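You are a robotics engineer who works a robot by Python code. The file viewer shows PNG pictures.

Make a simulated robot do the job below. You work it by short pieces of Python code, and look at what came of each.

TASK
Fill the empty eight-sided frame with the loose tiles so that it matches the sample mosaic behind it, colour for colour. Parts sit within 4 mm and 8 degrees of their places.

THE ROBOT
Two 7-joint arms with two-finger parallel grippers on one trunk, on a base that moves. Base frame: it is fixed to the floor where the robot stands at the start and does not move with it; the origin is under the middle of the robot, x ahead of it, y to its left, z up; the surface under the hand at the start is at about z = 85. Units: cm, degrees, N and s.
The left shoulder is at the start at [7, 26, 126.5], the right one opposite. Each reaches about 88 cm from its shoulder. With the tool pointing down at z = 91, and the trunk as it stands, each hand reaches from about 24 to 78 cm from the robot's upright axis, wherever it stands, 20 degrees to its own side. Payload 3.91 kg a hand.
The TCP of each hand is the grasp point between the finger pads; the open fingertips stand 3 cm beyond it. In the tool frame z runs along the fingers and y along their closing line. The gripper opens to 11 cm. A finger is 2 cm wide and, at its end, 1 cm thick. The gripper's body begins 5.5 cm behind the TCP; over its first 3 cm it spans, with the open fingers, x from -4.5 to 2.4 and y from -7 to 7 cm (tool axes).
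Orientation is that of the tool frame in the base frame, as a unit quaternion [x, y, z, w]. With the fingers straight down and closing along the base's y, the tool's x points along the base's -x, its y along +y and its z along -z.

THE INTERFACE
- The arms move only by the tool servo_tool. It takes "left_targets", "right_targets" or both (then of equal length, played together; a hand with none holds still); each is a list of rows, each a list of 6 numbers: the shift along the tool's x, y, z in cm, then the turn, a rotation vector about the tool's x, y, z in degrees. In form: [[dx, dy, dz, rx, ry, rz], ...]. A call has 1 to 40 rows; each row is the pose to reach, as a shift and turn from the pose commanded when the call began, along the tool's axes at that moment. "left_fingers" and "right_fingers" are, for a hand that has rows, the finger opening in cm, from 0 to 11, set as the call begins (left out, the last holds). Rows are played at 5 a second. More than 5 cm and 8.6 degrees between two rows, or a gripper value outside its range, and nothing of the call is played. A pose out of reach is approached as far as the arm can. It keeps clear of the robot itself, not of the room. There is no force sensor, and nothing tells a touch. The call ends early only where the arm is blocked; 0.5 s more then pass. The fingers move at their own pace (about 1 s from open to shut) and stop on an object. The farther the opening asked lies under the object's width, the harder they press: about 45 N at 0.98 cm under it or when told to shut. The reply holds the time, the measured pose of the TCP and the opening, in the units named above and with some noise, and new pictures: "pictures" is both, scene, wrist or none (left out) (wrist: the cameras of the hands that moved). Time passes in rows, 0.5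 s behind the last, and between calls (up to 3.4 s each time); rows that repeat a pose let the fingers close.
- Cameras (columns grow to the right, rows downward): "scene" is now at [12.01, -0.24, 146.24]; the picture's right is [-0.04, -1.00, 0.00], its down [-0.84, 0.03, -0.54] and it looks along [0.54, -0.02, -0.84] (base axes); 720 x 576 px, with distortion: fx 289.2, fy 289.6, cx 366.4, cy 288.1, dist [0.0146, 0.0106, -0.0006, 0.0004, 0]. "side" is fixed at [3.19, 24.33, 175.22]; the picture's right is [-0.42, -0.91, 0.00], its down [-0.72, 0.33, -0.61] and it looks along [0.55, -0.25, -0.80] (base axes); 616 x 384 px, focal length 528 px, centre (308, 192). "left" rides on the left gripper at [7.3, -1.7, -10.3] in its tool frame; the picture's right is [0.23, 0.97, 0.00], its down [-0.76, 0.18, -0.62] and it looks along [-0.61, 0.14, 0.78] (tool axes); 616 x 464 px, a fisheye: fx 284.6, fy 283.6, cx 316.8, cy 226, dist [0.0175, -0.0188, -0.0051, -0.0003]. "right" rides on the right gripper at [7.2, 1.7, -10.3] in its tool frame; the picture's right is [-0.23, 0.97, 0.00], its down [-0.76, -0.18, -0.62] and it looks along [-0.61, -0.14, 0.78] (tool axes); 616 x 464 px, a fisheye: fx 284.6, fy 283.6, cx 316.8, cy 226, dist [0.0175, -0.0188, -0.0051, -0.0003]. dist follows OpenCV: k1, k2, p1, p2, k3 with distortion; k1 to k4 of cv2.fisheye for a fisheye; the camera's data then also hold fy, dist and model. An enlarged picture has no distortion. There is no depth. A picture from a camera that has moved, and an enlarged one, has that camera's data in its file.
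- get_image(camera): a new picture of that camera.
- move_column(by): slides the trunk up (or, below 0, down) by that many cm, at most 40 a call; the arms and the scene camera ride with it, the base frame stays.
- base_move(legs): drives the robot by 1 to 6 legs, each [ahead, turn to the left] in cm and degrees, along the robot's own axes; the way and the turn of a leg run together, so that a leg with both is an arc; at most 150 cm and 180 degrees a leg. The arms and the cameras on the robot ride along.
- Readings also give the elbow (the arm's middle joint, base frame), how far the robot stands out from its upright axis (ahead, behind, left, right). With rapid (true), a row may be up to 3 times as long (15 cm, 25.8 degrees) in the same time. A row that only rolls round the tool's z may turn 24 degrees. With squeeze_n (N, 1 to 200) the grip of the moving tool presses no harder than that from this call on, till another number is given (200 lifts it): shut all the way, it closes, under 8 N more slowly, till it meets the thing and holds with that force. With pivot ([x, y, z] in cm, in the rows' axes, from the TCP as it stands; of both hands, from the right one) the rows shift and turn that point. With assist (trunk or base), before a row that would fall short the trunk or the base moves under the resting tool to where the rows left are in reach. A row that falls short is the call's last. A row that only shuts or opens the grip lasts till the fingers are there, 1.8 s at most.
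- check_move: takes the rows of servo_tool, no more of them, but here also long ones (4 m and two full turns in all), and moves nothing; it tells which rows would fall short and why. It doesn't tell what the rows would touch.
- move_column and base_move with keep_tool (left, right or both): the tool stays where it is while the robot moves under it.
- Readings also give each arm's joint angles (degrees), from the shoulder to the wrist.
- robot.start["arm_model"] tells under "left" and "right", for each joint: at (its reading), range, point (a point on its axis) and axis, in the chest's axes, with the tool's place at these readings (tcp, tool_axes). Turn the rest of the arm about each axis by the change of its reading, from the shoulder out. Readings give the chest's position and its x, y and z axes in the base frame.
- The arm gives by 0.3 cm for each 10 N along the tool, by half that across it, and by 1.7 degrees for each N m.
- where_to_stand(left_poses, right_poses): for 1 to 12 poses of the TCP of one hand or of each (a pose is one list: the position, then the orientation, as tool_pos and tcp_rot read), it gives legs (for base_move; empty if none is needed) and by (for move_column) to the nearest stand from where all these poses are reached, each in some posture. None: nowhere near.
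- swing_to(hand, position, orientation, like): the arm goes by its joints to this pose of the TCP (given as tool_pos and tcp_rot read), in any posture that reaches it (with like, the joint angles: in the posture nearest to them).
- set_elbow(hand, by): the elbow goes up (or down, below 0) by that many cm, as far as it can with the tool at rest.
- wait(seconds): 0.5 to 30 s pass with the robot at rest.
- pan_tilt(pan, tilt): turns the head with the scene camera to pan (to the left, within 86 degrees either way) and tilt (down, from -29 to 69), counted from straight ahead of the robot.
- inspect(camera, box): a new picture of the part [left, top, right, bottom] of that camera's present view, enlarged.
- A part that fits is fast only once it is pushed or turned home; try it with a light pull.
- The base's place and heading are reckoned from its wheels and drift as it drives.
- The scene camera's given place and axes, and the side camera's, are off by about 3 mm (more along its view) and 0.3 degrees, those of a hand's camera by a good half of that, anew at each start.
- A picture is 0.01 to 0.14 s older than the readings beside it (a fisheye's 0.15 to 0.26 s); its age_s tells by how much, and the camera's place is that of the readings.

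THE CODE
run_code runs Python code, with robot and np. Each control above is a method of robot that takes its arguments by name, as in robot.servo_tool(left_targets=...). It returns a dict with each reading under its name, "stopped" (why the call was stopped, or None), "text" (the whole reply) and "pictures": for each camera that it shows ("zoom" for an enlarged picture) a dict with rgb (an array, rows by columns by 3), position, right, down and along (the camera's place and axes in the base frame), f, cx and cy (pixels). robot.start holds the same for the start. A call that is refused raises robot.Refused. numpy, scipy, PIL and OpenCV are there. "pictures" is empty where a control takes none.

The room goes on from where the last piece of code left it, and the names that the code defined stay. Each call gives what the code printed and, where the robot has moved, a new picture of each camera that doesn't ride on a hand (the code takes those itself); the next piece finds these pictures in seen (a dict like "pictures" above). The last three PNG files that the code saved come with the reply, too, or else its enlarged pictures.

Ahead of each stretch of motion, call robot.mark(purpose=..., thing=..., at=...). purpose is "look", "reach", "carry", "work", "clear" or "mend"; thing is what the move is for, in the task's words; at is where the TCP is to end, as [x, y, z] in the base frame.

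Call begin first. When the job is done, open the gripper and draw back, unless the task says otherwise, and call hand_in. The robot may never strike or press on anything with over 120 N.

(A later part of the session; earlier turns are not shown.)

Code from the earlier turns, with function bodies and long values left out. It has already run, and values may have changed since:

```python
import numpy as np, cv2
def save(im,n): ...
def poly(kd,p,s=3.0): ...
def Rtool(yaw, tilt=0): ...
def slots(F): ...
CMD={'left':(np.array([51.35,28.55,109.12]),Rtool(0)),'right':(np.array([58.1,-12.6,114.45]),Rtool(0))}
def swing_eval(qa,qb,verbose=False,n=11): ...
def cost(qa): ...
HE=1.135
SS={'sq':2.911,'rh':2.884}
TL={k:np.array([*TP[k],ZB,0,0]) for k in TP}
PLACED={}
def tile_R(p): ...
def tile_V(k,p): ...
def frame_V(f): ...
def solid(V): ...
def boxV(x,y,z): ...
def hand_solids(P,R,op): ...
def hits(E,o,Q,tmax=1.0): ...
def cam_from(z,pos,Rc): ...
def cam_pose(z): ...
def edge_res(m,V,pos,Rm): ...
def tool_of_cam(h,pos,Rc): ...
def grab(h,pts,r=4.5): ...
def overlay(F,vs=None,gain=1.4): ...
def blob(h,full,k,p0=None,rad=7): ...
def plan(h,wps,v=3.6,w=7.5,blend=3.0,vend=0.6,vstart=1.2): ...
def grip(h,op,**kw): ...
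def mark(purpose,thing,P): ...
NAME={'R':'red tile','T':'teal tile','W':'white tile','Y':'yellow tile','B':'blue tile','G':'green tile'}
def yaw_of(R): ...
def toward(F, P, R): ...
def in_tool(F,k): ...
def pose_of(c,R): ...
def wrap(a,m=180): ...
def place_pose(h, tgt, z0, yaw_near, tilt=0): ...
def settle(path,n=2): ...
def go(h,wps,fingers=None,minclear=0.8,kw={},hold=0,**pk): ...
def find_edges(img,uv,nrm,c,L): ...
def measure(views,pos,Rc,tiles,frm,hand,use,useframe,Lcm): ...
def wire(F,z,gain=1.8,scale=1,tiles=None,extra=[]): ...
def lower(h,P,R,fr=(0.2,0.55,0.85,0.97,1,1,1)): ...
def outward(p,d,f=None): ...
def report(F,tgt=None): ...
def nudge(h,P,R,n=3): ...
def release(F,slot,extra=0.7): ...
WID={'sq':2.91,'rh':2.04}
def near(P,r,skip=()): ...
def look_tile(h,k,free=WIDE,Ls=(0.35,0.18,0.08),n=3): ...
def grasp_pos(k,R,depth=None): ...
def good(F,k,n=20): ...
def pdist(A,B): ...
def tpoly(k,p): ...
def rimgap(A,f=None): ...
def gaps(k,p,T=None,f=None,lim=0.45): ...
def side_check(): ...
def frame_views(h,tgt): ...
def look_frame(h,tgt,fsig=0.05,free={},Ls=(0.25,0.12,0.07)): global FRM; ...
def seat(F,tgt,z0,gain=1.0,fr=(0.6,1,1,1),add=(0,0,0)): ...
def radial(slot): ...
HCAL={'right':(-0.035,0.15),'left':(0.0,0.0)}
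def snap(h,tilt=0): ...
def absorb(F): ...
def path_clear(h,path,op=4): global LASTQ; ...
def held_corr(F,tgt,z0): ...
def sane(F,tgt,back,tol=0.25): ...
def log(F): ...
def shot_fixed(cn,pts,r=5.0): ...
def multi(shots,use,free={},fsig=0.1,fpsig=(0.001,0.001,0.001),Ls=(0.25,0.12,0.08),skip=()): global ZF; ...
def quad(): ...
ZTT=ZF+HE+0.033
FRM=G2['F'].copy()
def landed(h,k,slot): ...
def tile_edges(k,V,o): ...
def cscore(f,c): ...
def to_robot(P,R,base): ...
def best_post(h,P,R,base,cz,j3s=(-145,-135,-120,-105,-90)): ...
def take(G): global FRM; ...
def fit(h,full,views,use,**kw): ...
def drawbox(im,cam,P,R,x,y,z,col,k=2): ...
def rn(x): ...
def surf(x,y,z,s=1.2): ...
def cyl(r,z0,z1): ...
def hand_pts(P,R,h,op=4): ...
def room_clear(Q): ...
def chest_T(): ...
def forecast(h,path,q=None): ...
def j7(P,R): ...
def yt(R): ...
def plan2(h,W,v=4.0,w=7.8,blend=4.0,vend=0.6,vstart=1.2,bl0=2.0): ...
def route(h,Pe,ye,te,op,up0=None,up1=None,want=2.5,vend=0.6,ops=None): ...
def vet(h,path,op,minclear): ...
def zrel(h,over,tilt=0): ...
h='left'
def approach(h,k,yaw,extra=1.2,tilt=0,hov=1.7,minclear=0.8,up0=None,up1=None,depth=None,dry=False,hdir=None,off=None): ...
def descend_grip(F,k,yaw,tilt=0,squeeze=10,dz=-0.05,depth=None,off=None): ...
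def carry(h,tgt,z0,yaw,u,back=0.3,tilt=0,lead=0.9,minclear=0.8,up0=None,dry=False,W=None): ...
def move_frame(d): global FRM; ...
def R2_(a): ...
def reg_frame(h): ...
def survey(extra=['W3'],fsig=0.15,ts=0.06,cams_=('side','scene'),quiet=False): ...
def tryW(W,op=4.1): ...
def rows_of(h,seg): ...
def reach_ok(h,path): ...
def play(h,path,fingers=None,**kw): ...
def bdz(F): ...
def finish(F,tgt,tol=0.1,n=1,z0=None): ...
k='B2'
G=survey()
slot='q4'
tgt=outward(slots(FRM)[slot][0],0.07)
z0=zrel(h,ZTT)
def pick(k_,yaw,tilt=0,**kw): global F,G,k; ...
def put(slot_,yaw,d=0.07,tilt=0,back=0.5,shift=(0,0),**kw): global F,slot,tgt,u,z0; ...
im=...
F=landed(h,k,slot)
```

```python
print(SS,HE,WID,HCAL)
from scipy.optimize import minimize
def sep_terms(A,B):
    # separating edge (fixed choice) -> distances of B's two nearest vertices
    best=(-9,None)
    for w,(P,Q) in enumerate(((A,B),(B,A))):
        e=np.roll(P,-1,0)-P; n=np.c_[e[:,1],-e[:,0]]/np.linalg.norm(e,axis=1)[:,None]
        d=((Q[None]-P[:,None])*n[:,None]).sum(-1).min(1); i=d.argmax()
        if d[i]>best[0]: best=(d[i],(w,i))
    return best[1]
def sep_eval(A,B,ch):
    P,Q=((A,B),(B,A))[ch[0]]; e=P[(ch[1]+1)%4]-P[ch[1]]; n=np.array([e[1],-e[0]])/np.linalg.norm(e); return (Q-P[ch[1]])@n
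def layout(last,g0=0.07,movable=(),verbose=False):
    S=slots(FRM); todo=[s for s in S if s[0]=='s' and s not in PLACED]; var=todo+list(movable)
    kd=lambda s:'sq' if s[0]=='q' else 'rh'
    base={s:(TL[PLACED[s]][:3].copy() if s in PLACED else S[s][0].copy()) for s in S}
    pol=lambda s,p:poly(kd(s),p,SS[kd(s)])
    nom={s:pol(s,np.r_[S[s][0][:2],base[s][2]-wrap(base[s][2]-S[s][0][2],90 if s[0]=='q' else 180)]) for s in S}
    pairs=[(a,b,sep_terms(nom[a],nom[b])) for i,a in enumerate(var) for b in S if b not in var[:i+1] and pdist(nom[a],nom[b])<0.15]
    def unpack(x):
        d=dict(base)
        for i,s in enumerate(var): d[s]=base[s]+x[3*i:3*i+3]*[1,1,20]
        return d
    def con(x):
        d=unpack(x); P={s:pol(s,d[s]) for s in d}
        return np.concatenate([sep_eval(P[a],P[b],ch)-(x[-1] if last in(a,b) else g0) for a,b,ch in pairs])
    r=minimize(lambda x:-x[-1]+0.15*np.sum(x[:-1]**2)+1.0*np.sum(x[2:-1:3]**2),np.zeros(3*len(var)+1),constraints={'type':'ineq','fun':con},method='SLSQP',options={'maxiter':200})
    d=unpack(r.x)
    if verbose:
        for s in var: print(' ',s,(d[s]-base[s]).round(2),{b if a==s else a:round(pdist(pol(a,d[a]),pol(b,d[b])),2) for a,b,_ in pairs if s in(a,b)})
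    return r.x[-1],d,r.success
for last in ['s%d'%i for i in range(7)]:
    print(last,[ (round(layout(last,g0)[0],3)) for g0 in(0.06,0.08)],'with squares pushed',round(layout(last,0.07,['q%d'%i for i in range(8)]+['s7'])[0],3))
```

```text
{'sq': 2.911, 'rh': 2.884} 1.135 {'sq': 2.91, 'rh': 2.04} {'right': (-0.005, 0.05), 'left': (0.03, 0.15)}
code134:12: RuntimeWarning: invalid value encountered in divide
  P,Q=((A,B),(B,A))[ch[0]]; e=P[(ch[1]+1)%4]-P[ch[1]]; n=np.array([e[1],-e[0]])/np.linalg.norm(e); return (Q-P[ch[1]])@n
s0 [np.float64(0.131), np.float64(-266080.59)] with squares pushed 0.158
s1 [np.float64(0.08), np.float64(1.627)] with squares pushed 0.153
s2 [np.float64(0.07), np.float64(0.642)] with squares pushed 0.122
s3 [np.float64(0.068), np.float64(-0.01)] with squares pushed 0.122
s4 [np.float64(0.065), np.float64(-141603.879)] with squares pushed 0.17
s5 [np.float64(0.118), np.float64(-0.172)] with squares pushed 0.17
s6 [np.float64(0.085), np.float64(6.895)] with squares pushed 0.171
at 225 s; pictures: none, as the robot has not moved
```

```python
def entry_pose(k,slot,T=None,cap=0.25):
    T=T or TL; S=slots(FRM); p0=S[slot][0].copy(); A0=tpoly(k,p0); terms=[]
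    for s,j in PLACED.items():
        m=90 if s[0]=='q' else 180; nomj=np.r_[S[s][0][:2],T[j][2]-wrap(T[j][2]-S[s][0][2],m)]
        if pdist(A0,tpoly(j,nomj))<0.15: terms.append((s,tpoly(j,T[j]),sep_terms(A0,tpoly(j,nomj))))
    allg=lambda p:np.array([pdist(tpoly(k,p),tpoly(j,T[j])) for s,j in PLACED.items() if s[0]!='o' or True])
    def cost(x):
        g=allg(p0+x*[1,1,20]); return np.log(np.sum(np.exp(-np.minimum(g,cap)/0.03)))*0.03+0.02*np.sum(x[:2]**2)+8*x[2]**2
    r=min((minimize(cost,x0,method='Nelder-Mead',options={'xatol':1e-3,'fatol':1e-5,'initial_simplex':x0+np.vstack([np.zeros(3),np.diag([.1,.1,.02])])}) for x0 in(np.zeros(3),np.r_[-0.2*radial(slot),0])),key=lambda r:r.fun)
    return p0+r.x*[1,1,20]
e_=lambda t:np.array([np.cos(np.radians(t)),np.sin(np.radians(t))])
E=entry_pose('Y1','s6'); print(E.round(2),gaps('Y1',E))
for kk,y in (('Y1',-120),('Y1',-75),('Y2',-49),('Y3',-23),('Y4',-89),('W1',-70.5),('W1',-115.5),('W2',15.6),('W3',-169)):
    R=Rtool(y); print(kk,y,TL[kk][:3].round(2),room_clear(hand_pts(grasp_pos(kk,R),R,h,3.2)))
for s_,y in (('s6',-113.7),('s0',-158.7),('s1',-113.7),('s2',-68.7),('s3',-23.7),('s3',-203.7),('s4',-158.7),('s5',-158.7)):
    R=Rtool(y); P=np.r_[slots(FRM)[s_][0][:2],90.1]; print(s_,y,room_clear(hand_pts(P,R,h,3)),forecast(h,[(P,R)])[0][0].round())
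```

```text
[ 55.08 -18.15 268.22] {'o6': 0.3, 'q6': 0.23, 's7': 0.09, 'q5': 0.09}
Y1 -120 [59.48 15.97 82.35] {'back': 8.3, 'right': 51.8, 'sample': 3.8, 'flask': 9.4, 'card': 23.7}
Y1 -75 [59.48 15.97 82.35] {'back': 8.3, 'right': 51.8, 'sample': 3.2, 'flask': 9.7, 'card': 24.8}
Y2 -49 [ 53.9   17.2  -71.37] {'back': 14.2, 'right': 52.6, 'sample': 2.8, 'flask': 9.4, 'card': 27.0}
Y3 -23 [ 47.18  19.69 -45.24] {'back': 21.6, 'right': 54.4, 'sample': 4.3, 'flask': 6.6, 'card': 26.0}
Y4 -89 [39.86 18.09 68.62] {'back': 28.3, 'right': 53.6, 'sample': 5.0, 'flask': 8.3, 'card': 28.9}
W1 -70.5 [67.29 37.52 87.  ] {'back': 0.8, 'right': 73.6, 'sample': 24.2, 'flask': 0.3, 'card': 3.1}
W1 -115.5 [67.29 37.52 87.  ] {'back': 0.8, 'right': 73.6, 'sample': 25.3, 'flask': 0.3, 'card': 3.8}
W2 15.6 [66.65 14.68 38.07] {'back': 2.0, 'right': 49.8, 'sample': 2.8, 'flask': 12.9, 'card': 29.0}
W3 -169 [ 40.04 -13.02 -11.69] {'back': 24.0, 'right': 21.7, 'sample': 8.0, 'flask': 37.6, 'card': 58.4}
s6 -113.7 {'back': 12.0, 'right': 17.6, 'sample': 9.3, 'flask': 40.0, 'card': 58.0} [  84.    5. -124.   69.  -55.    6.   73.]
s0 -158.7 {'back': 6.5, 'right': 19.4, 'sample': 11.0, 'flask': 40.2, 'card': 58.6} [  88.    6. -135.   70.  -46.   12.   31.]
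s1 -113.7 {'back': 9.9, 'right': 22.3, 'sample': 5.5, 'flask': 35.6, 'card': 53.2} [  85.   12. -125.   74.  -54.    4.   71.]
s2 -68.7 {'back': 11.9, 'right': 23.2, 'sample': 4.3, 'flask': 35.9, 'card': 54.2} [  81.   16. -115.   79.  -62.   -4.  114.]
s3 -23.7 {'back': 14.8, 'right': 21.4, 'sample': 8.1, 'flask': 38.1, 'card': 57.2} [  76.   17. -105.   80.  -69.  -10.  159.]
s3 -203.7 {'back': 9.9, 'right': 21.4, 'sample': 8.1, 'flask': 38.1, 'card': 57.2} [  92.    6. -142.   85.  -39.    6.   -3.]
s4 -158.7 {'back': 12.0, 'right': 19.4, 'sample': 9.7, 'flask': 40.0, 'card': 58.4} [  88.    7. -132.   82.  -48.    4.   38.]
s5 -158.7 {'back': 11.2, 'right': 17.5, 'sample': 11.9, 'flask': 42.0, 'card': 60.4} [  88.    4. -132.   77.  -48.    7.   37.]
at 225 s; pictures: none, as the robot has not moved
```

```python
HCAL['left']=(0.02,0.15)
pick('Y1',-120,depth=0.42)
```

```text
[[57.0, -10.0, 97.0, -69.0, 0.0], [64.0, 4.0, 100.0, -97.0, 0.0], [59.0, 16.0, 97.0, -120.0, 0.0], [59.0, 16.0, 90.0, -120.0, 0.0]]
16 rows {'back': 4.6, 'right': 25.5, 'sample': 2.4, 'flask': 10.8, 'card': 23.7, 'elbow': 44.1, 'j5': 5.3, 'fore': 12.7} q [  87.   54. -129.  100.  -49.   -8.   43.]
t 228.7 left [59.4  15.99 90.16] err [-0.08  0.02 -0.13] [0.04 0.16 0.1 ] open 3.4 q [82.9, 56.3, -121.0, 99.4, -54.0, -9.5, 40.9] elbow [53.69, 33.73, 131.07] chest [0.16, -0.09, 135.4] out [50.4, 28.4, 64.0, 33.9]
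dcam [0.13 0.15 0.06 0.03 0.05 0.03] {'Y1': (42, 0.02, -0.01), 'Y2': (39, 0.03, -0.03), 'W2': (56, 0.03, 0.03), 'Y3': (56, 0.04, -0.04)} frame [0. 0. 0.]
 tool-cmd [-0.016  0.147  0.033] [-0.03  0.12 -0.01] tip z 87.32
 tile moved [ 0.02 -0.02 -0.02]
t 231.6 left [59.47 15.89 88.7 ] err [-0.04  0.09  0.11] [0.02 0.27 0.26] open 2.01 q [80.6, 55.1, -120.9, 97.0, -52.1, -9.6, 39.8] elbow [53.98, 33.13, 130.16] chest [0.15, -0.07, 135.4] out [50.6, 28.4, 63.6, 33.9]
dcam [0.23 0.3  0.02 0.08 0.09 0.07] {'Y1': (29, 0.03, 0.02), 'Y2': (56, 0.05, -0.05), 'W2': (56, 0.04, 0.04), 'Y3': (56, 0.04, -0.04)} frame [0. 0. 0.]
 tool-cmd [-0.029  0.127  0.095] [-0.18  0.27  0.13] tip z 85.69
 in hand [0.056 0.034 3.28 ] [-157.47    0.07    0.23] depth 0.32
frame moved [ 0.006  0.005 -0.025] now [ 55.28 -15.43  -1.83] cams [-0.   -0.    0.   -0.   -0.   -0.   -0.09 -0.04  0.04 -0.04  0.01 -0.14] F (301, 0.08, -0.03)
  o5 R3 (69, 0.05, 0.0) [-0.1  -0.04] -0.2 {'o6': 0.21, 'o4': 0.16, 'q5': 0.12, 'q4': 0.15, 'rim4': -0.02, 'rim5': -0.0}
  o6 T3 (59, 0.02, 0.01) [-0.02 -0.08] 0.0 {'o5': 0.21, 'o7': 0.19, 'q6': 0.06, 'q5': 0.12, 'rim5': 0.0, 'rim6': 0.01}
  o7 R4 (56, 0.02, -0.0) [ 0.04 -0.06] -0.0 {'o6': 0.19, 'o0': 0.15, 'q6': 0.11, 'q7': 0.1, 's7': 0.18, 'rim6': 0.02, 'rim7': 0.02}
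  o0 T4 (59, 0.03, -0.0) [ 0.05 -0.04] -0.0 {'o7': 0.15, 'q7': 0.08, 'o1': 0.29, 'q0': 0.19, 'rim0': 0.05, 'rim7': 0.02}
  q6 B4 (85, 0.08, 0.07) [-0.02 -0.1 ] 0.2 {'o6': 0.06, 'o7': 0.11, 'q7': 0.2, 's7': 0.06, 'q5': 0.17, 'rim6': 0.01}
  q7 G4 (86, 0.02, 0.01) [ 0.04 -0.03] 0.3 {'o7': 0.1, 'o0': 0.08, 'q6': 0.2, 's7': 0.18, 'q0': 0.2, 'rim7': 0.05}
  s7 W4 (112, 0.04, -0.03) [-0.03 -0.12] 0.0 {'o7': 0.18, 'q6': 0.06, 'q7': 0.18}
  o1 R2 (67, 0.06, -0.05) [-0.03  0.13] 0.2 {'o0': 0.29, 'o2': 0.13, 'q0': 0.15, 'q1': 0.11, 'rim0': 0.06, 'rim1': -0.03}
  o2 T1 (56, 0.02, -0.0) [-0.02  0.12] -0.2 {'o1': 0.13, 'o3': 0.22, 'q2': 0.12, 'q1': 0.15, 'rim1': -0.02, 'rim2': -0.04}
  o4 T2 (56, 0.03, 0.0) [-0.11 -0.01] 0.1 {'o5': 0.16, 'o3': 0.22, 'q4': 0.08, 'q3': 0.12, 'rim3': -0.02, 'rim4': -0.03}
  o3 R1 (56, 0.03, 0.01) [-0.06  0.06] 0.2 {'o2': 0.22, 'o4': 0.22, 'q3': 0.09, 'q2': 0.09, 'rim2': -0.0, 'rim3': -0.0}
  q5 G1 (79, 0.05, 0.03) [-0.06 -0.06] -0.0 {'o5': 0.12, 'o6': 0.12, 'q6': 0.17, 'q4': 0.21, 'rim5': 0.03}
  q4 B2 (58, 0.06, 0.01) [-0.07  0.05] 0.9 {'o5': 0.15, 'o4': 0.08, 'q5': 0.21, 'q3': 0.11, 'rim4': 0.06}
  q0 B3 (82, 0.06, 0.05) [-0.03  0.05] -0.4 {'o0': 0.19, 'q7': 0.2, 'o1': 0.15, 'q1': 0.11, 'rim0': 0.11}
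  q3 G2 (56, 0.1, -0.01) [-0.06  0.02] 1.4 {'o4': 0.12, 'o3': 0.09, 'q4': 0.11, 'q2': 0.19, 'rim3': 0.05}
  q2 B1 (56, 0.04, -0.03) [-0.03  0.08] -0.3 {'o2': 0.12, 'o3': 0.09, 'q3': 0.19, 'q1': 0.12, 'rim2': 0.02}
  q1 G3 (80, 0.04, 0.03) [-0.03  0.03] -0.0 {'o1': 0.11, 'o2': 0.15, 'q0': 0.11, 'q2': 0.12, 'rim1': 0.09}
at 232 s; pictures: scene, side, w.png
```

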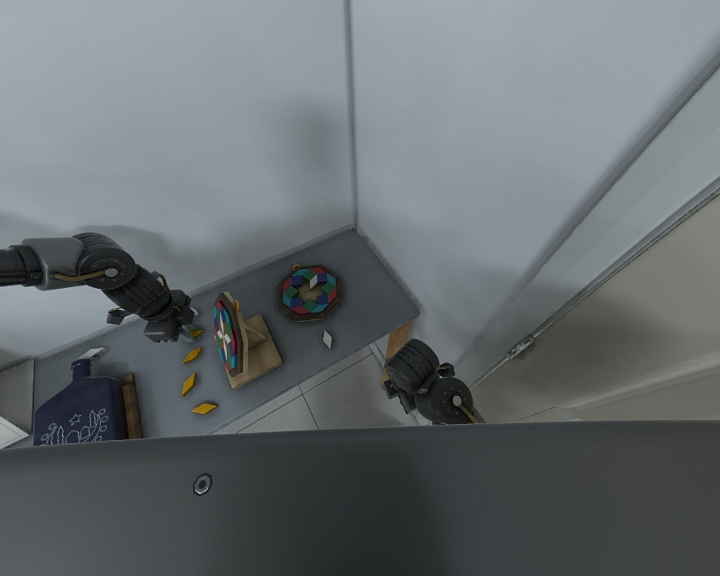

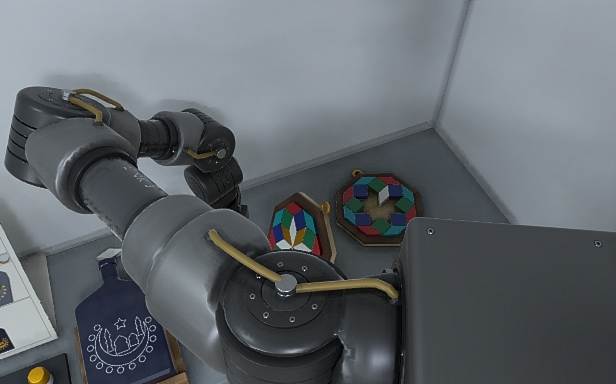

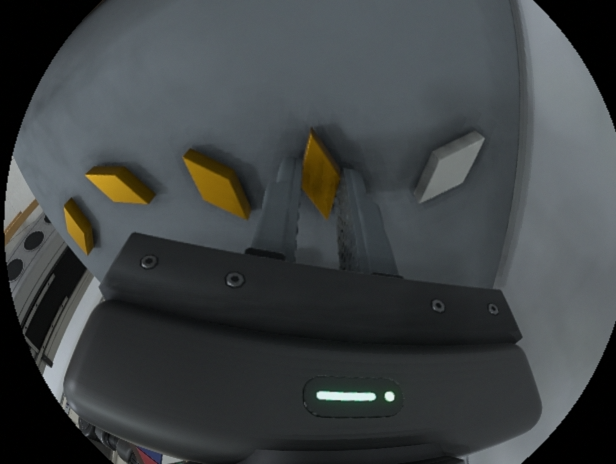

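```python
ZH=87.15
def hover(slot_,yaw,tilt=0,**kw):
    global slot,E,z0,F
    slot=slot_; E=entry_pose(k,slot); print('entry',E.round(2),gaps(k,E)); z0=zrel(h,ZTT,tilt)
    F=carry(h,E,z0,yaw,[0,0],back=ZH-z0,tilt=tilt,**kw); absorb(F); status()
def status():
    global E
    E=entry_pose(k,slot,F['T']); print('entry now',E.round(2),gaps(k,E,F['T'],lim=0.35),'\n err',(F['T'][k][:2]-E[:2]).round(3),round(wrap(F['T'][k][2]-E[2]),2),'z',F['T'][k][3:].round(2),'z0',round(z0,2))
    save(wire(F,F['views'][0]),'w')
take(G); hover('s6',-113.7)
```

```text
entry [ 55.09 -18.15 268.17] {'o6': 0.3, 'q6': 0.22, 's7': 0.08, 'q5': 0.08}
[[60.0, 16.0, 93.0, -120.0, -0.0], [64.0, 4.0, 100.0, -118.0, -0.0], [55.0, -18.0, 97.0, -114.0, 0.0], [55.0, -18.0, 92.0, -114.0, 0.0]]
20 rows {'back': 4.3, 'right': 17.6, 'sample': 2.6, 'flask': 10.8, 'card': 23.9, 'elbow': 36.6, 'j5': 5.0, 'fore': 13.9} q [  81.    8. -114.   68.  -63.    0.   68.]
t 235.7 left [ 55.09 -18.23  91.03] err [ 0.05 -0.04  0.03] [ 0.16 -0.03 -0.02] open 2.01 q [80.4, 7.7, -112.8, 67.5, -64.4, -0.1, 67.1] elbow [52.25, 2.43, 127.71] chest [0.13, -0.09, 135.41] out [62.6, 28.4, 36.3, 33.9]
dcam [ 0.11  0.22 -0.06 -0.12  0.03  0.08] {'W4': (36, 0.03, -0.03), 'G1': (8, 0.41, 0.41), 'B4': (6, 0.02, 0.02), 'T3': (11, 0.01, -0.01), 'B2': (37, 0.03, -0.02), 'G4': (56, 0.05, 0.04), 'R3': (15, 0.04, -0.01), 'R4': (24, 0.02, -0.01), 'G2': (56, 0.17, 0.17), 'B3': (42, 0.06, 0.06), 'T2': (28, 0.02, -0.02), 'T4': (28, 0.01, 0.0), 'G3': (56, 0.09, 0.09), 'B1': (42, 0.07, 0.06), 'R1': (28, 0.04, -0.03), 'R2': (28, 0.03, -0.01), 'T1': (17, 0.04, -0.04), 'Y1': (22, 0.04, 0.04), 'F': (186, 0.09, 0.01)} frame [-0.004  0.001  0.002]
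 tool-cmd [-0.074 -0.048  0.08 ] [-0.15 -0.13  0.02] tip z 88.08
 held Y1 [ 55.03 -18.21  87.99  87.24  -0.18  -0.21] dheld [ 0.    0.01 -0.01 -0.09  0.    0.2 ]
 err [-0.058 -0.06 ] -0.18
 gaps {'o6': 0.26, 'q6': 0.25, 's7': 0.16, 'q5': 0.0}
entry now [ 55.09 -18.14 268.27] {'o6': 0.29, 'q6': 0.23, 's7': 0.09, 'q5': 0.09} 
 err [-0.063 -0.064] -0.28 z [87.24 -0.18 -0.21] z0 86.26
at 236 s; pictures: scene, side, w.png
```

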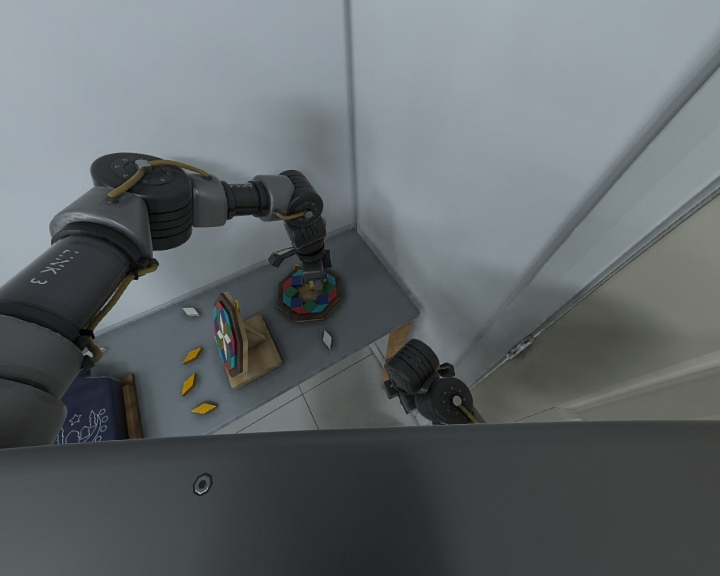

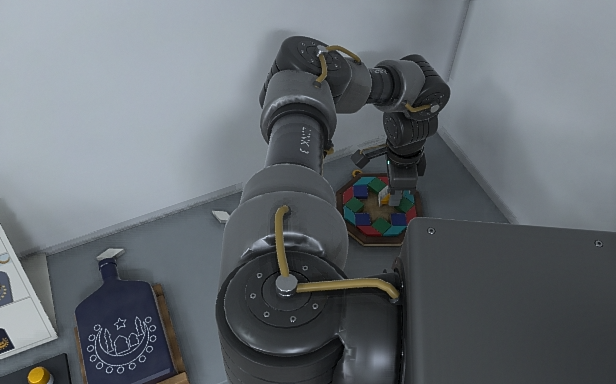

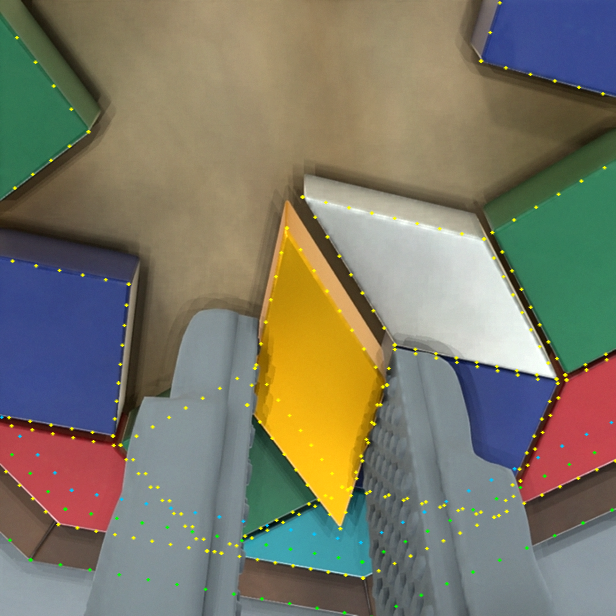

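```python
def adjust(tg,z,fr=(1,1,1)):
    global F
    F=seat(F,tg,z,fr=fr); absorb(F); status()
adjust(E,87.12)
```

```text
step [ 0.063  0.064 -0.12 ] 0.0
dcam [ 0.08  0.18  0.06 -0.12  0.06  0.01] {'W4': (21, 0.02, -0.02), 'G1': (7, 0.05, 0.05), 'B4': (5, 0.05, 0.05), 'T3': (11, 0.01, -0.01), 'B2': (37, 0.03, -0.02), 'G4': (56, 0.05, 0.04), 'R3': (15, 0.01, -0.01), 'R4': (24, 0.02, 0.01), 'G2': (56, 0.15, 0.15), 'B3': (42, 0.09, 0.09), 'T2': (28, 0.02, -0.01), 'T4': (28, 0.0, -0.0), 'B1': (42, 0.08, 0.05), 'G3': (56, 0.07, 0.07), 'R1': (28, 0.02, -0.01), 'R2': (28, 0.03, 0.0), 'T1': (17, 0.02, -0.01), 'Y1': (29, 0.1, 0.1), 'F': (189, 0.1, -0.03)} frame [-0.002  0.     0.   ]
 tool-cmd [-0.067 -0.022  0.13 ] [-0.18 -0.11 -0.02] tip z 88.01
 held Y1 [ 55.17 -18.01  87.87  87.16  -0.03  -0.32] dheld [ 0.13  0.03  0.   -0.13  0.22  0.29]
 err [0.078 0.137] -0.4
 gaps {'o6': 0.4, 'q6': 0.22, 's7': -0.05, 'q5': 0.2}
entry now [ 55.09 -18.15 268.34] {'o6': 0.29, 'q6': 0.23, 's7': 0.09, 'q5': 0.09} 
 err [0.075 0.142] -0.47 z [87.16 -0.03 -0.32] z0 86.26
at 236 s; pictures: scene, side, w.png
```

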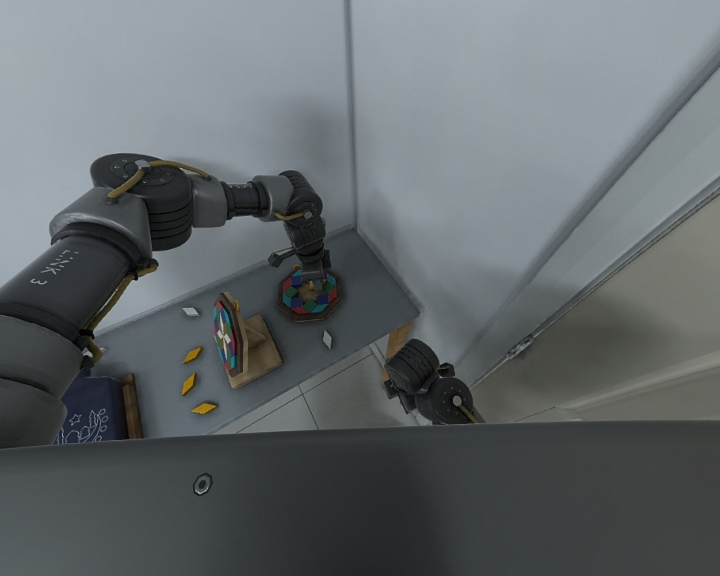

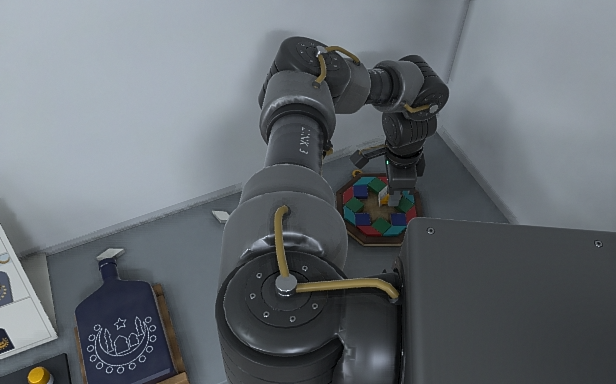

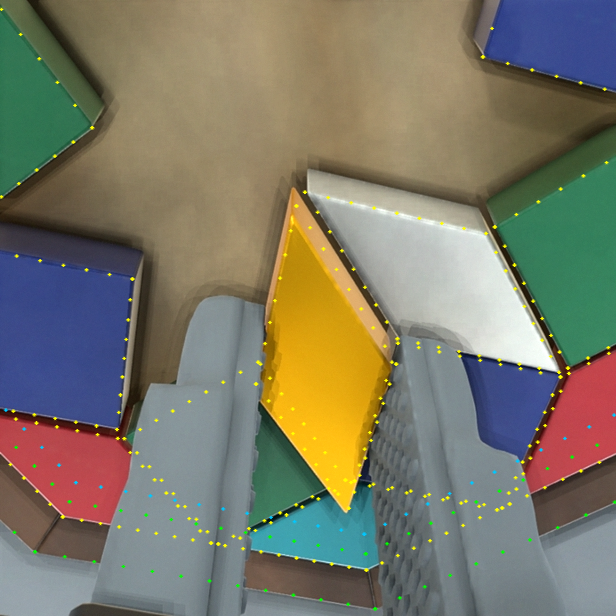

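```python
TIGHT=(0.008,0.008,0.008,0.1,0.2,0.1)
F2=fit(h,F['full'],F['views'],[j for j in F['use'] if j!=k],fsig=0.003,Ls=(0.12,0.07),csig=(0.15,0.1),hsig=TIGHT); report(F2,E); print(gaps(k,F2['T'][k],F2['T']))
full,vs=grab(h,[np.r_[F2['T'][k][:2],87.6]],r=2.4)
import cv2
save(np.hstack([cv2.resize(vs[0]['rgb'],(900,900),interpolation=cv2.INTER_CUBIC),cv2.resize(wire(F2,vs[0]),(900,900))]),'w')
```

```text
dcam [ 0.08  0.19  0.05 -0.14  0.07  0.01] {'W4': (35, 0.03, -0.03), 'G1': (7, 0.05, 0.05), 'B4': (5, 0.06, 0.06), 'T3': (11, 0.01, -0.01), 'B2': (37, 0.03, -0.02), 'G4': (56, 0.04, 0.02), 'R3': (15, 0.02, -0.01), 'R4': (24, 0.02, 0.01), 'G2': (56, 0.12, 0.12), 'B3': (42, 0.11, 0.11), 'T2': (28, 0.01, -0.0), 'T4': (28, 0.0, -0.0), 'B1': (42, 0.08, 0.06), 'G3': (56, 0.06, 0.06), 'R1': (28, 0.01, -0.01), 'R2': (28, 0.02, 0.0), 'T1': (17, 0.01, -0.01), 'Y1': (23, 0.07, 0.07), 'F': (189, 0.1, -0.03)} frame [-0.002  0.001 -0.001]
 tool-cmd [-0.064 -0.022  0.127] [-0.19 -0.11 -0.01] tip z 88.00
 held Y1 [ 55.09 -18.12  88.15  87.16  -0.21  -0.1 ] dheld [-0.    0.   -0.   -0.01 -0.02  0.01]
 err [-0.002  0.031] -0.19
{'o6': 0.32, 'q6': 0.24, 's7': 0.08, 'q5': 0.1}
at 236 s; pictures: w.png
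```

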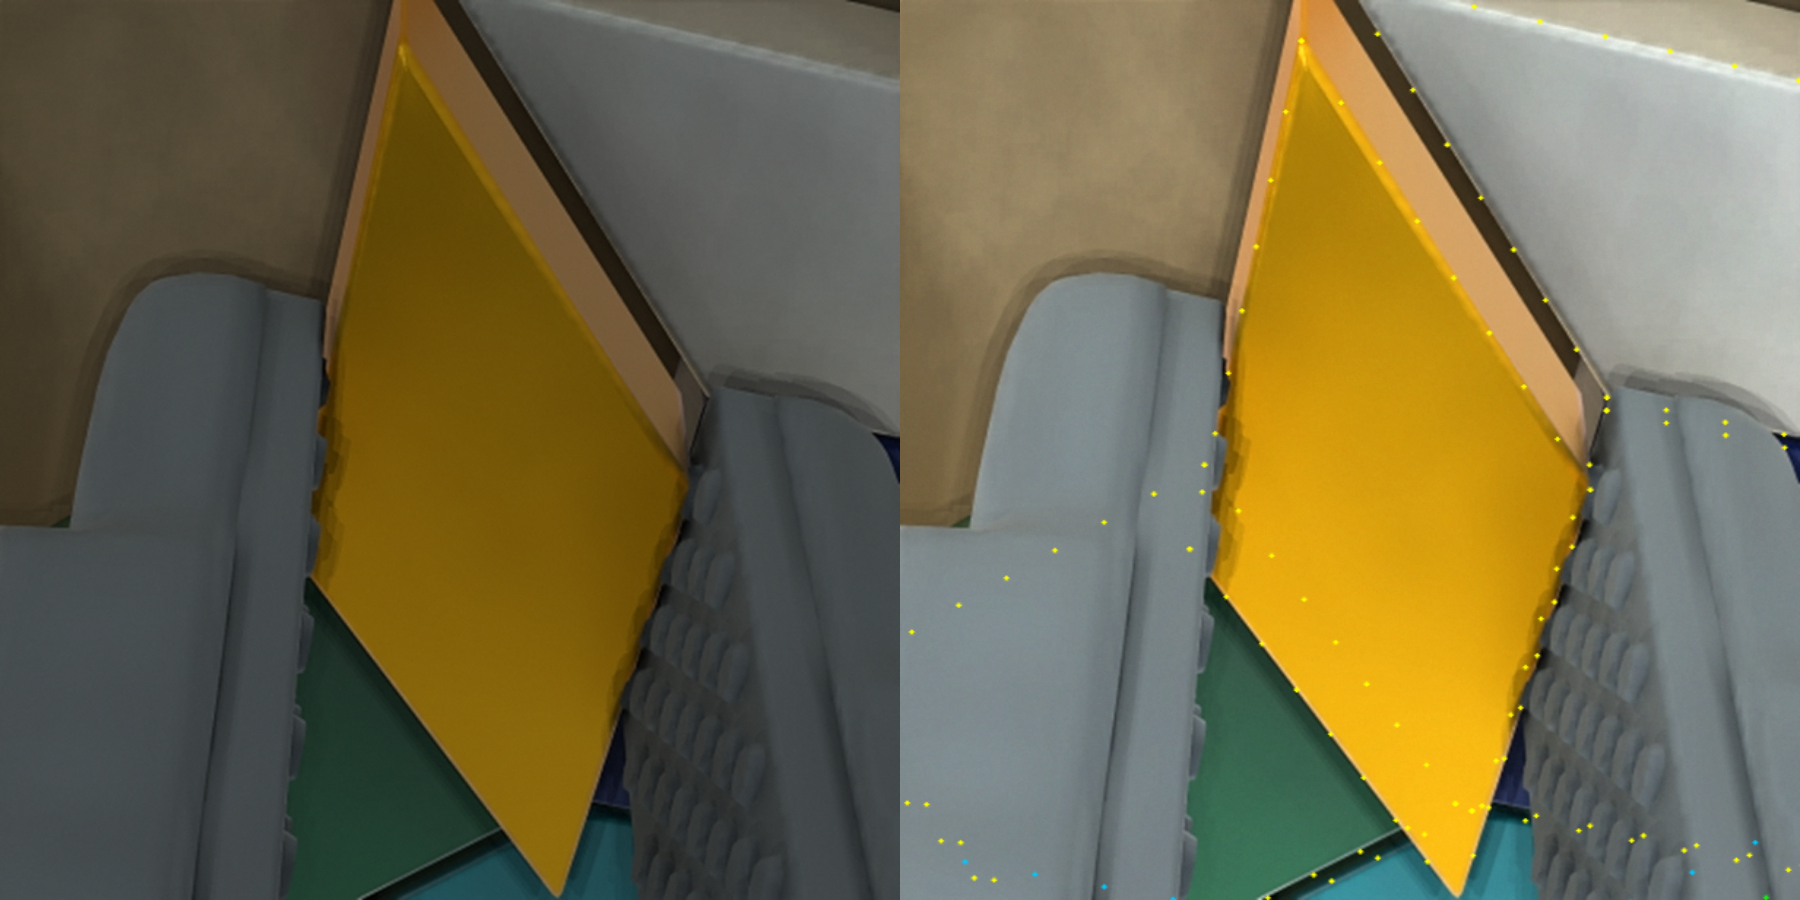

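```python
def look_frame(h,tgt,fsig=0.05,free={},Ls=(0.25,0.12,0.07),hsig=TIGHT):
    full,views=grab(h,frame_views(h,tgt),r=4.8)
    use=[j for j in near(np.array(tgt),12) if j in PLACED.values()]
    F=fit(h,full,views,use,fsig=0.003,free=free,Ls=Ls,csig=(0.15,0.1),hsig=hsig); log(F); return F
def insert(slide):
    # lower straight into the channel, then slide along it while sinking the rest
    global F,tgt
    P,R=held_corr(F,E,z0); P0,R0=CMD[h]; s=np.r_[slide,0]; dz=P[2]-P0[2]; tgt=E+s
    pts=[np.r_[P[:2],P0[2]+dz*fz]+s*fs for fz,fs in((0.15,0),(0.4,0),(0.65,0.15),(0.9,0.6),(1,1),(1,1),(1,1))]
    print('step',(P-P0).round(3),'slide',np.round(slide,2)); mark('carry',NAME[k[0]],pts[-1]); play(h,[(p,R) for p in pts])
    F=look_frame(h,tgt); report(F,tgt); print(' gaps',gaps(k,F['T'][k],F['T'],lim=0.3)); save(wire(F,F['views'][0]),'w')
F=F2; absorb(F); status()
insert(e_(268.2+22.5)*0.26)
```

```text
entry now [ 55.1  -18.14 268.34] {'o6': 0.29, 'q6': 0.23, 's7': 0.09, 'q5': 0.09} 
 err [-0.004  0.024] -0.19 z [87.16 -0.21 -0.1 ] z0 86.26
step [ 0.004 -0.024 -0.898] slide [ 0.09 -0.24]
dcam [ 0.17  0.14 -0.08 -0.13  0.08  0.14] {'W4': (34, 0.04, -0.04), 'B4': (6, 0.03, 0.03), 'G1': (9, 0.09, 0.09), 'T3': (10, 0.02, -0.02), 'G4': (56, 0.04, 0.03), 'B2': (39, 0.02, -0.02), 'R4': (23, 0.01, 0.0), 'R3': (16, 0.02, 0.02), 'B3': (42, 0.06, 0.06), 'G2': (56, 0.1, 0.1), 'T4': (28, 0.01, 0.0), 'T2': (28, 0.01, 0.0), 'G3': (56, 0.06, 0.06), 'B1': (42, 0.06, 0.06), 'R1': (28, 0.01, 0.0), 'R2': (26, 0.01, 0.0), 'T1': (18, 0.02, -0.0), 'Y1': (16, 0.04, 0.04), 'F': (190, 0.1, -0.03)} frame [-0.002  0.001 -0.003]
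 tool-cmd [-0.072  0.031  0.173] [-0.2  -0.08  0.01] tip z 87.15
 held Y1 [ 55.18 -18.33  88.18  86.31  -0.21  -0.08] dheld [-0.    0.   -0.   -0.   -0.02 -0.  ]
 err [-0.012  0.052] -0.15
 gaps {'o6': 0.09, 'q6': 0.07, 's7': 0.11, 'q5': 0.1}
at 238 s; pictures: scene, side, w.png
```

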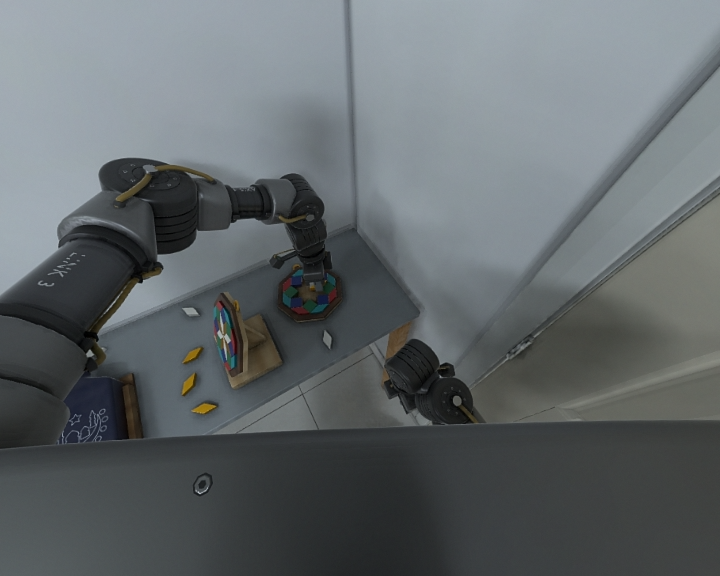

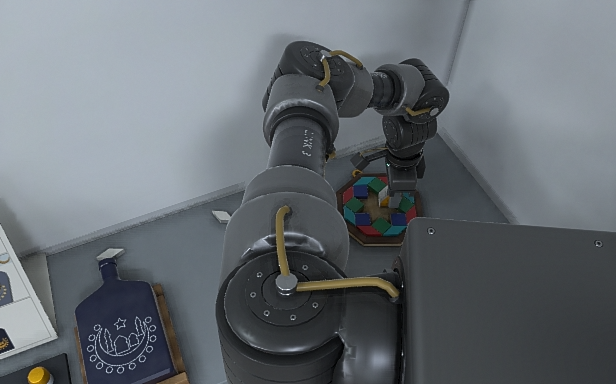

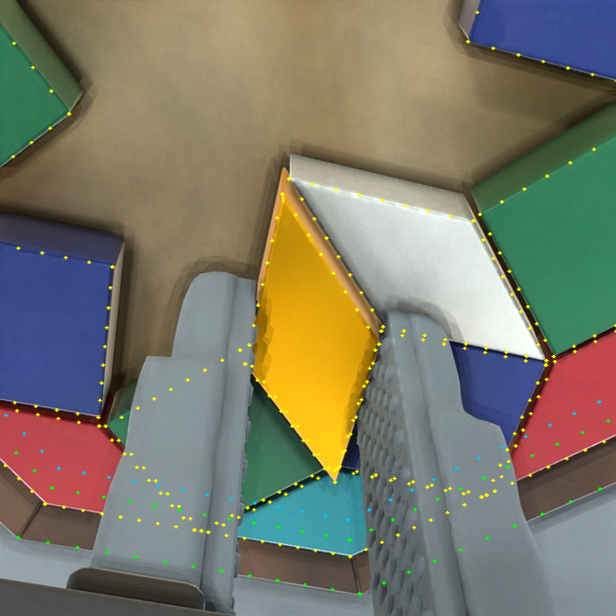

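```python
absorb(F); release(F,slot); F=landed(h,k,slot)
save(wire(F,F['views'][0]),'landed')
assert np.linalg.norm(TL[k][:2]-slots(FRM)[slot][0][:2])<0.2 and F['stat'][k][1]<0.15
pick('Y4',-89,depth=0.42)
```

```text
landed Y1 [ 0.04  0.05 -0.38] (28, 0.03, -0.0) vs slot [ 0.03 -0.08] {'o6': 0.15, 'q6': 0.06, 's7': 0.04, 'q5': 0.15}
[[55.0, -18.0, 93.0, -114.0, 0.0], [56.0, 4.0, 112.0, -102.0, 0.0], [40.0, 18.0, 93.0, -89.0, 0.0], [40.0, 18.0, 90.0, -89.0, 0.0]]
22 rows {'back': 11.7, 'right': 17.5, 'sample': 2.9, 'flask': 9.9, 'card': 29.7, 'elbow': 36.6, 'j5': 12.2, 'fore': 13.0} q [  67.   61. -115.  134.  -61.  -39.   95.]
t 243.2 left [39.69 17.76 90.33] err [-0.17 -0.33  0.04] [ 0.16  0.   -0.03] open 3.3 q [72.5, 58.7, -124.0, 133.7, -56.4, -38.9, 96.3] elbow [51.99, 35.75, 127.26] chest [0.07, 0.05, 135.54] out [36.7, 28.4, 64.6, 33.9]
dcam [-0.04  0.21 -0.06  0.03  0.01  0.04] {'Y4': (42, 0.01, 0.0), 'Y3': (42, 0.02, -0.01)} frame [0. 0. 0.]
 tool-cmd [-0.228 -0.116  0.085] [ 0.02 -0.2  -0.19] tip z 87.38
 tile moved [ 0.    0.03 -0.21]
t 245.6 left [39.89 18.16 88.57] err [-0.2  -0.07 -0.01] [-0.23 -0.12 -0.12] open 1.99 q [69.6, 59.7, -123.2, 130.3, -52.6, -38.8, 90.9] elbow [51.59, 36.73, 126.57] chest [0.07, 0.05, 135.54] out [36.7, 28.4, 65.0, 33.9]
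dcam [-0.04  0.2  -0.08  0.03  0.    0.03] {'Y4': (28, 0.02, 0.02), 'Y3': (42, 0.03, -0.02)} frame [0. 0. 0.]
 tool-cmd [-0.18   0.054  0.056] [-0.29 -0.18 -0.18] tip z 85.63
 in hand [-0.163  0.038  3.225] [157.6    0.02   0.31] depth 0.38
frame moved [ 0.003  0.    -0.001] now [ 55.28 -15.43  -1.83] cams [ 0.   -0.    0.   -0.   -0.    0.   -0.08 -0.07  0.04 -0.02  0.02 -0.14] F (299, 0.09, -0.02)
  o5 R3 (69, 0.04, -0.01) [-0.1  -0.04] -0.2 {'o6': 0.21, 'o4': 0.16, 'q5': 0.1, 'q4': 0.16, 'rim4': -0.03, 'rim5': -0.0}
  o6 T3 (60, 0.03, 0.02) [-0.01 -0.08] 0.1 {'o5': 0.21, 'o7': 0.18, 'q6': 0.06, 'q5': 0.12, 's6': 0.16, 'rim5': 0.0, 'rim6': 0.01}
  o7 R4 (56, 0.02, -0.0) [ 0.04 -0.06] -0.0 {'o6': 0.18, 'o0': 0.16, 'q6': 0.11, 'q7': 0.1, 's7': 0.19, 'rim6': 0.02, 'rim7': 0.02}
  o0 T4 (59, 0.03, -0.01) [ 0.05 -0.04] -0.0 {'o7': 0.16, 'q7': 0.08, 'o1': 0.28, 'q0': 0.18, 'rim0': 0.05, 'rim7': 0.02}
  q6 B4 (56, 0.04, 0.04) [-0.01 -0.1 ] 0.1 {'o6': 0.06, 'o7': 0.11, 'q7': 0.19, 's7': 0.06, 'q5': 0.18, 's6': 0.11, 'rim6': 0.01}
  q7 G4 (86, 0.02, 0.01) [ 0.04 -0.03] 0.2 {'o7': 0.1, 'o0': 0.08, 'q6': 0.19, 's7': 0.18, 'q0': 0.2, 'rim7': 0.06}
  s7 W4 (88, 0.03, -0.01) [-0.03 -0.11] -0.1 {'o7': 0.19, 'q6': 0.06, 'q7': 0.18, 's6': 0.06}
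  o1 R2 (67, 0.07, -0.05) [-0.03  0.13] 0.2 {'o0': 0.28, 'o2': 0.13, 'q0': 0.15, 'q1': 0.11, 'rim0': 0.06, 'rim1': -0.03}
  o2 T1 (57, 0.03, -0.01) [-0.02  0.12] -0.2 {'o1': 0.13, 'o3': 0.21, 'q2': 0.13, 'q1': 0.15, 'rim1': -0.02, 'rim2': -0.04}
  o4 T2 (56, 0.02, -0.0) [-0.11 -0.02] 0.1 {'o5': 0.16, 'o3': 0.23, 'q4': 0.08, 'q3': 0.13, 'rim3': -0.02, 'rim4': -0.03}
  o3 R1 (56, 0.02, 0.0) [-0.06  0.06] 0.4 {'o2': 0.21, 'o4': 0.23, 'q3': 0.1, 'q2': 0.09, 'rim2': -0.01, 'rim3': 0.0}
  q5 G1 (80, 0.02, 0.02) [-0.07 -0.06] -0.1 {'o5': 0.1, 'o6': 0.12, 'q6': 0.18, 'q4': 0.21, 's6': 0.12, 'rim5': 0.02}
  q4 B2 (58, 0.05, 0.02) [-0.06  0.05] 0.8 {'o5': 0.16, 'o4': 0.08, 'q5': 0.21, 'q3': 0.1, 'rim4': 0.06}
  q0 B3 (82, 0.05, 0.05) [-0.03  0.05] -0.3 {'o0': 0.18, 'q7': 0.2, 'o1': 0.15, 'q1': 0.11, 'rim0': 0.11}
  q3 G2 (56, 0.09, -0.02) [-0.05  0.02] 1.2 {'o4': 0.13, 'o3': 0.1, 'q4': 0.1, 'q2': 0.18, 'rim3': 0.05}
  q2 B1 (56, 0.06, -0.04) [-0.03  0.08] -0.3 {'o2': 0.13, 'o3': 0.09, 'q3': 0.18, 'q1': 0.12, 'rim2': 0.02}
  q1 G3 (79, 0.05, 0.03) [-0.03  0.03] 0.0 {'o1': 0.11, 'o2': 0.15, 'q0': 0.11, 'q2': 0.12, 'rim1': 0.09}
  s6 Y1 (88, 0.04, 0.01) [-0.03 -0.07] -0.0 {'o6': 0.16, 'q6': 0.11, 's7': 0.06, 'q5': 0.12}
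at 246 s; pictures: scene, side, landed.png, w.png
```

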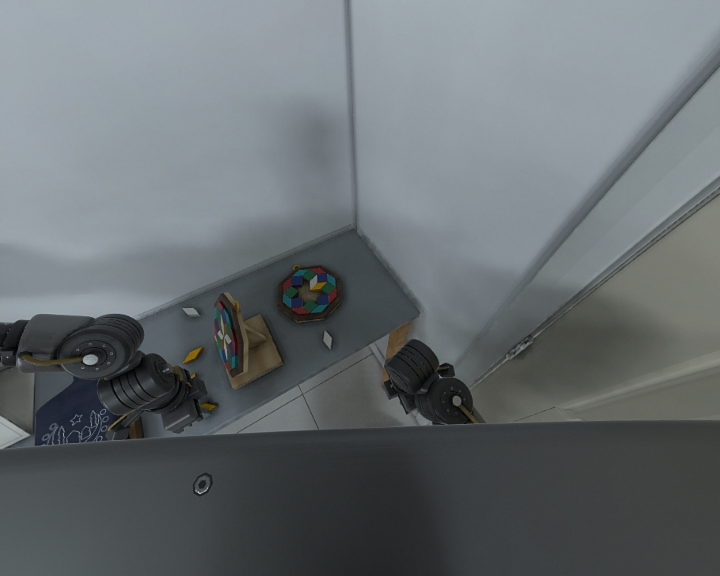

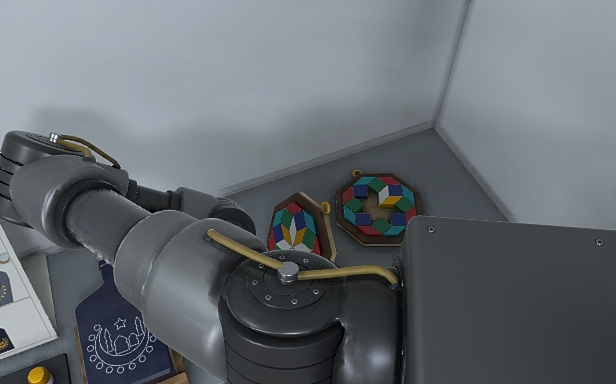

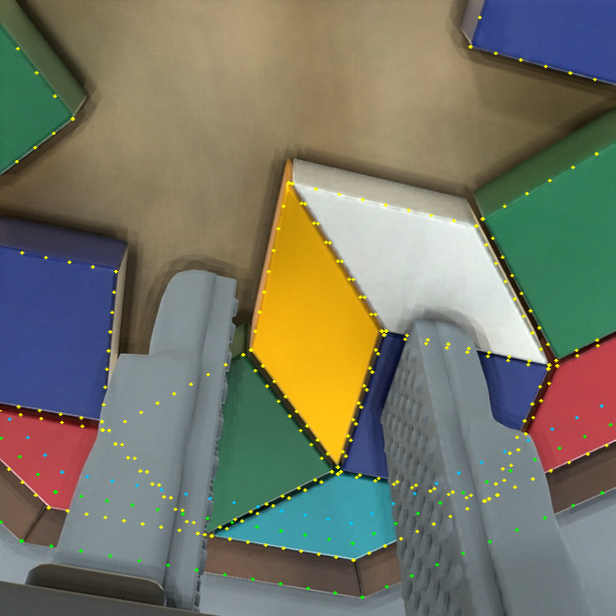

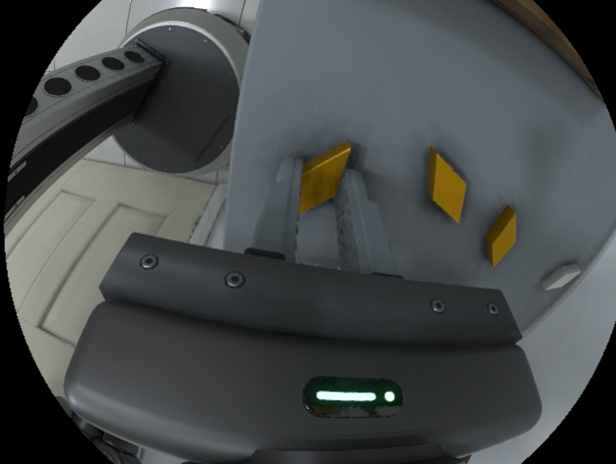

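```python
HCAL['left']=(0.033,0.12); snap(h); take(G); hover('s0',-158.7)
```

```text
entry [ 57.83 -15.45  -2.13] {'o0': 0.42, 'q7': 0.25, 's7': 0.17, 'q0': 0.16, 's6': 0.19}
[[40.0, 18.0, 97.0, -89.0, 0.0], [61.0, 4.0, 112.0, -126.0, 0.0], [58.0, -15.0, 93.0, -160.0, 0.0], [58.0, -15.0, 92.0, -160.0, 0.0]]
25 rows {'back': 6.4, 'right': 19.5, 'sample': 2.7, 'flask': 9.1, 'card': 29.4, 'elbow': 38.3, 'j5': 8.6, 'fore': 13.1} q [  83.   10. -121.   69.  -58.    5.   21.]
t 250.7 left [ 57.89 -15.42  91.03] err [-0.08 -0.05  0.09] [-0.15  0.21  0.03] open 1.99 q [84.2, 10.5, -121.6, 69.6, -57.1, 5.5, 22.3] elbow [53.5, 4.44, 129.92] chest [0.03, -0.08, 135.37] out [63.7, 28.4, 38.6, 33.9]
dcam [ 0.28 -0.03 -0.1  -0.08  0.15  0.12] {'W4': (6, 0.04, -0.03), 'B3': (28, 0.04, 0.02), 'G4': (22, 0.01, 0.01), 'Y1': (14, 0.03, -0.03), 'T4': (42, 0.07, 0.06), 'G3': (28, 0.03, 0.0), 'B4': (3, 0.06, -0.06), 'R2': (28, 0.06, 0.02), 'R4': (42, 0.07, 0.05), 'B1': (32, 0.02, -0.01), 'G1': (11, 0.03, -0.01), 'T1': (28, 0.07, -0.07), 'T3': (6, 0.01, -0.01), 'G2': (10, 0.18, 0.18), 'R1': (11, 0.02, -0.02), 'Y4': (21, 0.03, 0.03), 'F': (121, 0.21, 0.03)} frame [-0.001  0.001  0.002]
 tool-cmd [-0.119 -0.037  0.059] [-0.35  0.34  0.01] tip z 88.00
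 held Y4 [ 57.69 -15.51  -2.13  87.21  -0.34   0.33] dheld [ 0.    0.   -0.    0.    0.01  0.01]
 err [-0.136 -0.058] -0.0
 gaps {'q7': 0.24, 's7': 0.05, 'q0': 0.26, 's6': 0.08}
entry now [ 57.83 -15.45  -2.07] {'q7': 0.25, 's7': 0.16, 'q0': 0.15, 's6': 0.19} 
 err [-0.134 -0.058] -0.06 z [87.21 -0.34  0.33] z0 86.32
at 251 s; pictures: scene, side, w.png
```

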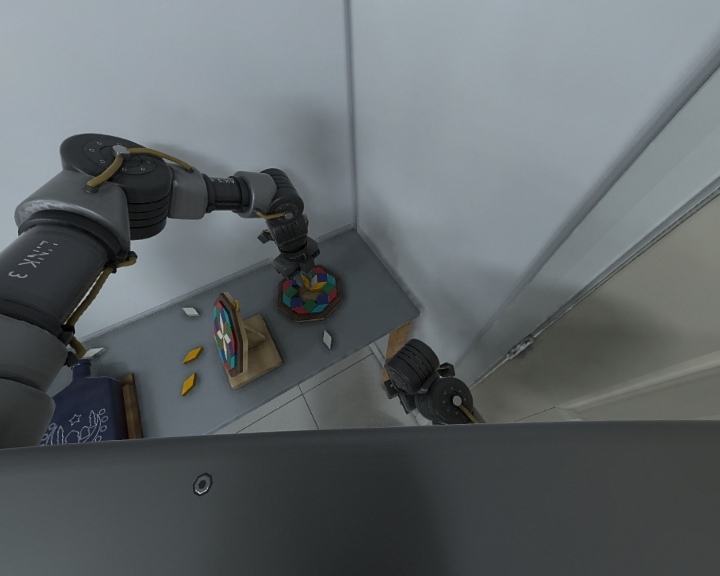

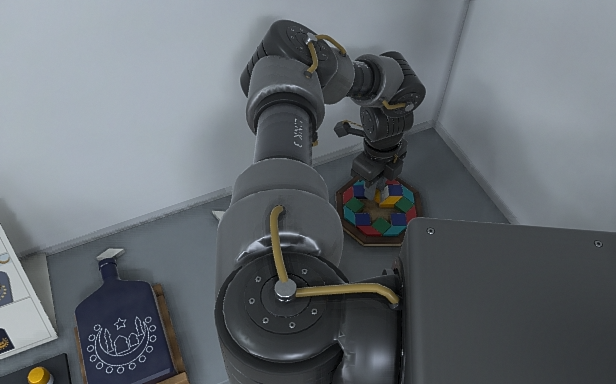

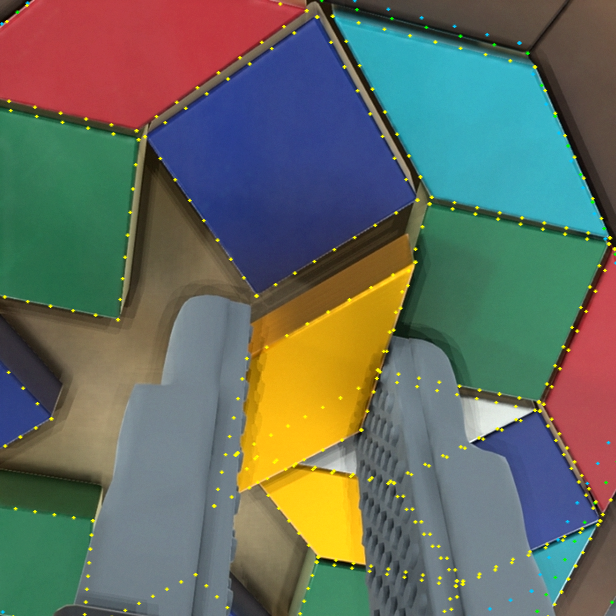

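```python
insert(e_(-1.8-22.5)*0.31)
```

```text
step [ 0.134  0.058 -0.895] slide [ 0.28 -0.13]
dcam [ 0.21  0.05 -0.06 -0.05  0.17  0.12] {'W4': (10, 0.02, -0.02), 'G4': (15, 0.03, 0.03), 'B3': (21, 0.01, -0.0), 'T4': (42, 0.07, 0.05), 'Y1': (15, 0.02, -0.0), 'B4': (1, 0.05, -0.05), 'G3': (28, 0.56, 0.56), 'R4': (40, 0.03, 0.01), 'R2': (28, 0.03, 0.01), 'G1': (6, 0.03, 0.01), 'B1': (36, 0.03, -0.03), 'T3': (2, 0.04, -0.04), 'T1': (28, 0.04, -0.03), 'G2': (11, 0.09, 0.09), 'R1': (12, 0.02, -0.02), 'Y4': (11, 0.05, 0.05), 'F': (120, 0.16, -0.02)} frame [-0.001  0.001  0.001]
 tool-cmd [-0.052 -0.058  0.215] [-0.3   0.32 -0.08] tip z 87.26
 held Y4 [ 58.17 -15.6   -2.22  86.47  -0.29   0.31] dheld [-0.    0.   -0.    0.    0.01  0.01]
 err [ 0.066 -0.02 ] -0.14
 gaps {'o0': 0.08, 'q7': -0.0, 's7': 0.17, 'q0': 0.15, 's6': 0.27}
at 252 s; pictures: scene, side, w.png
```

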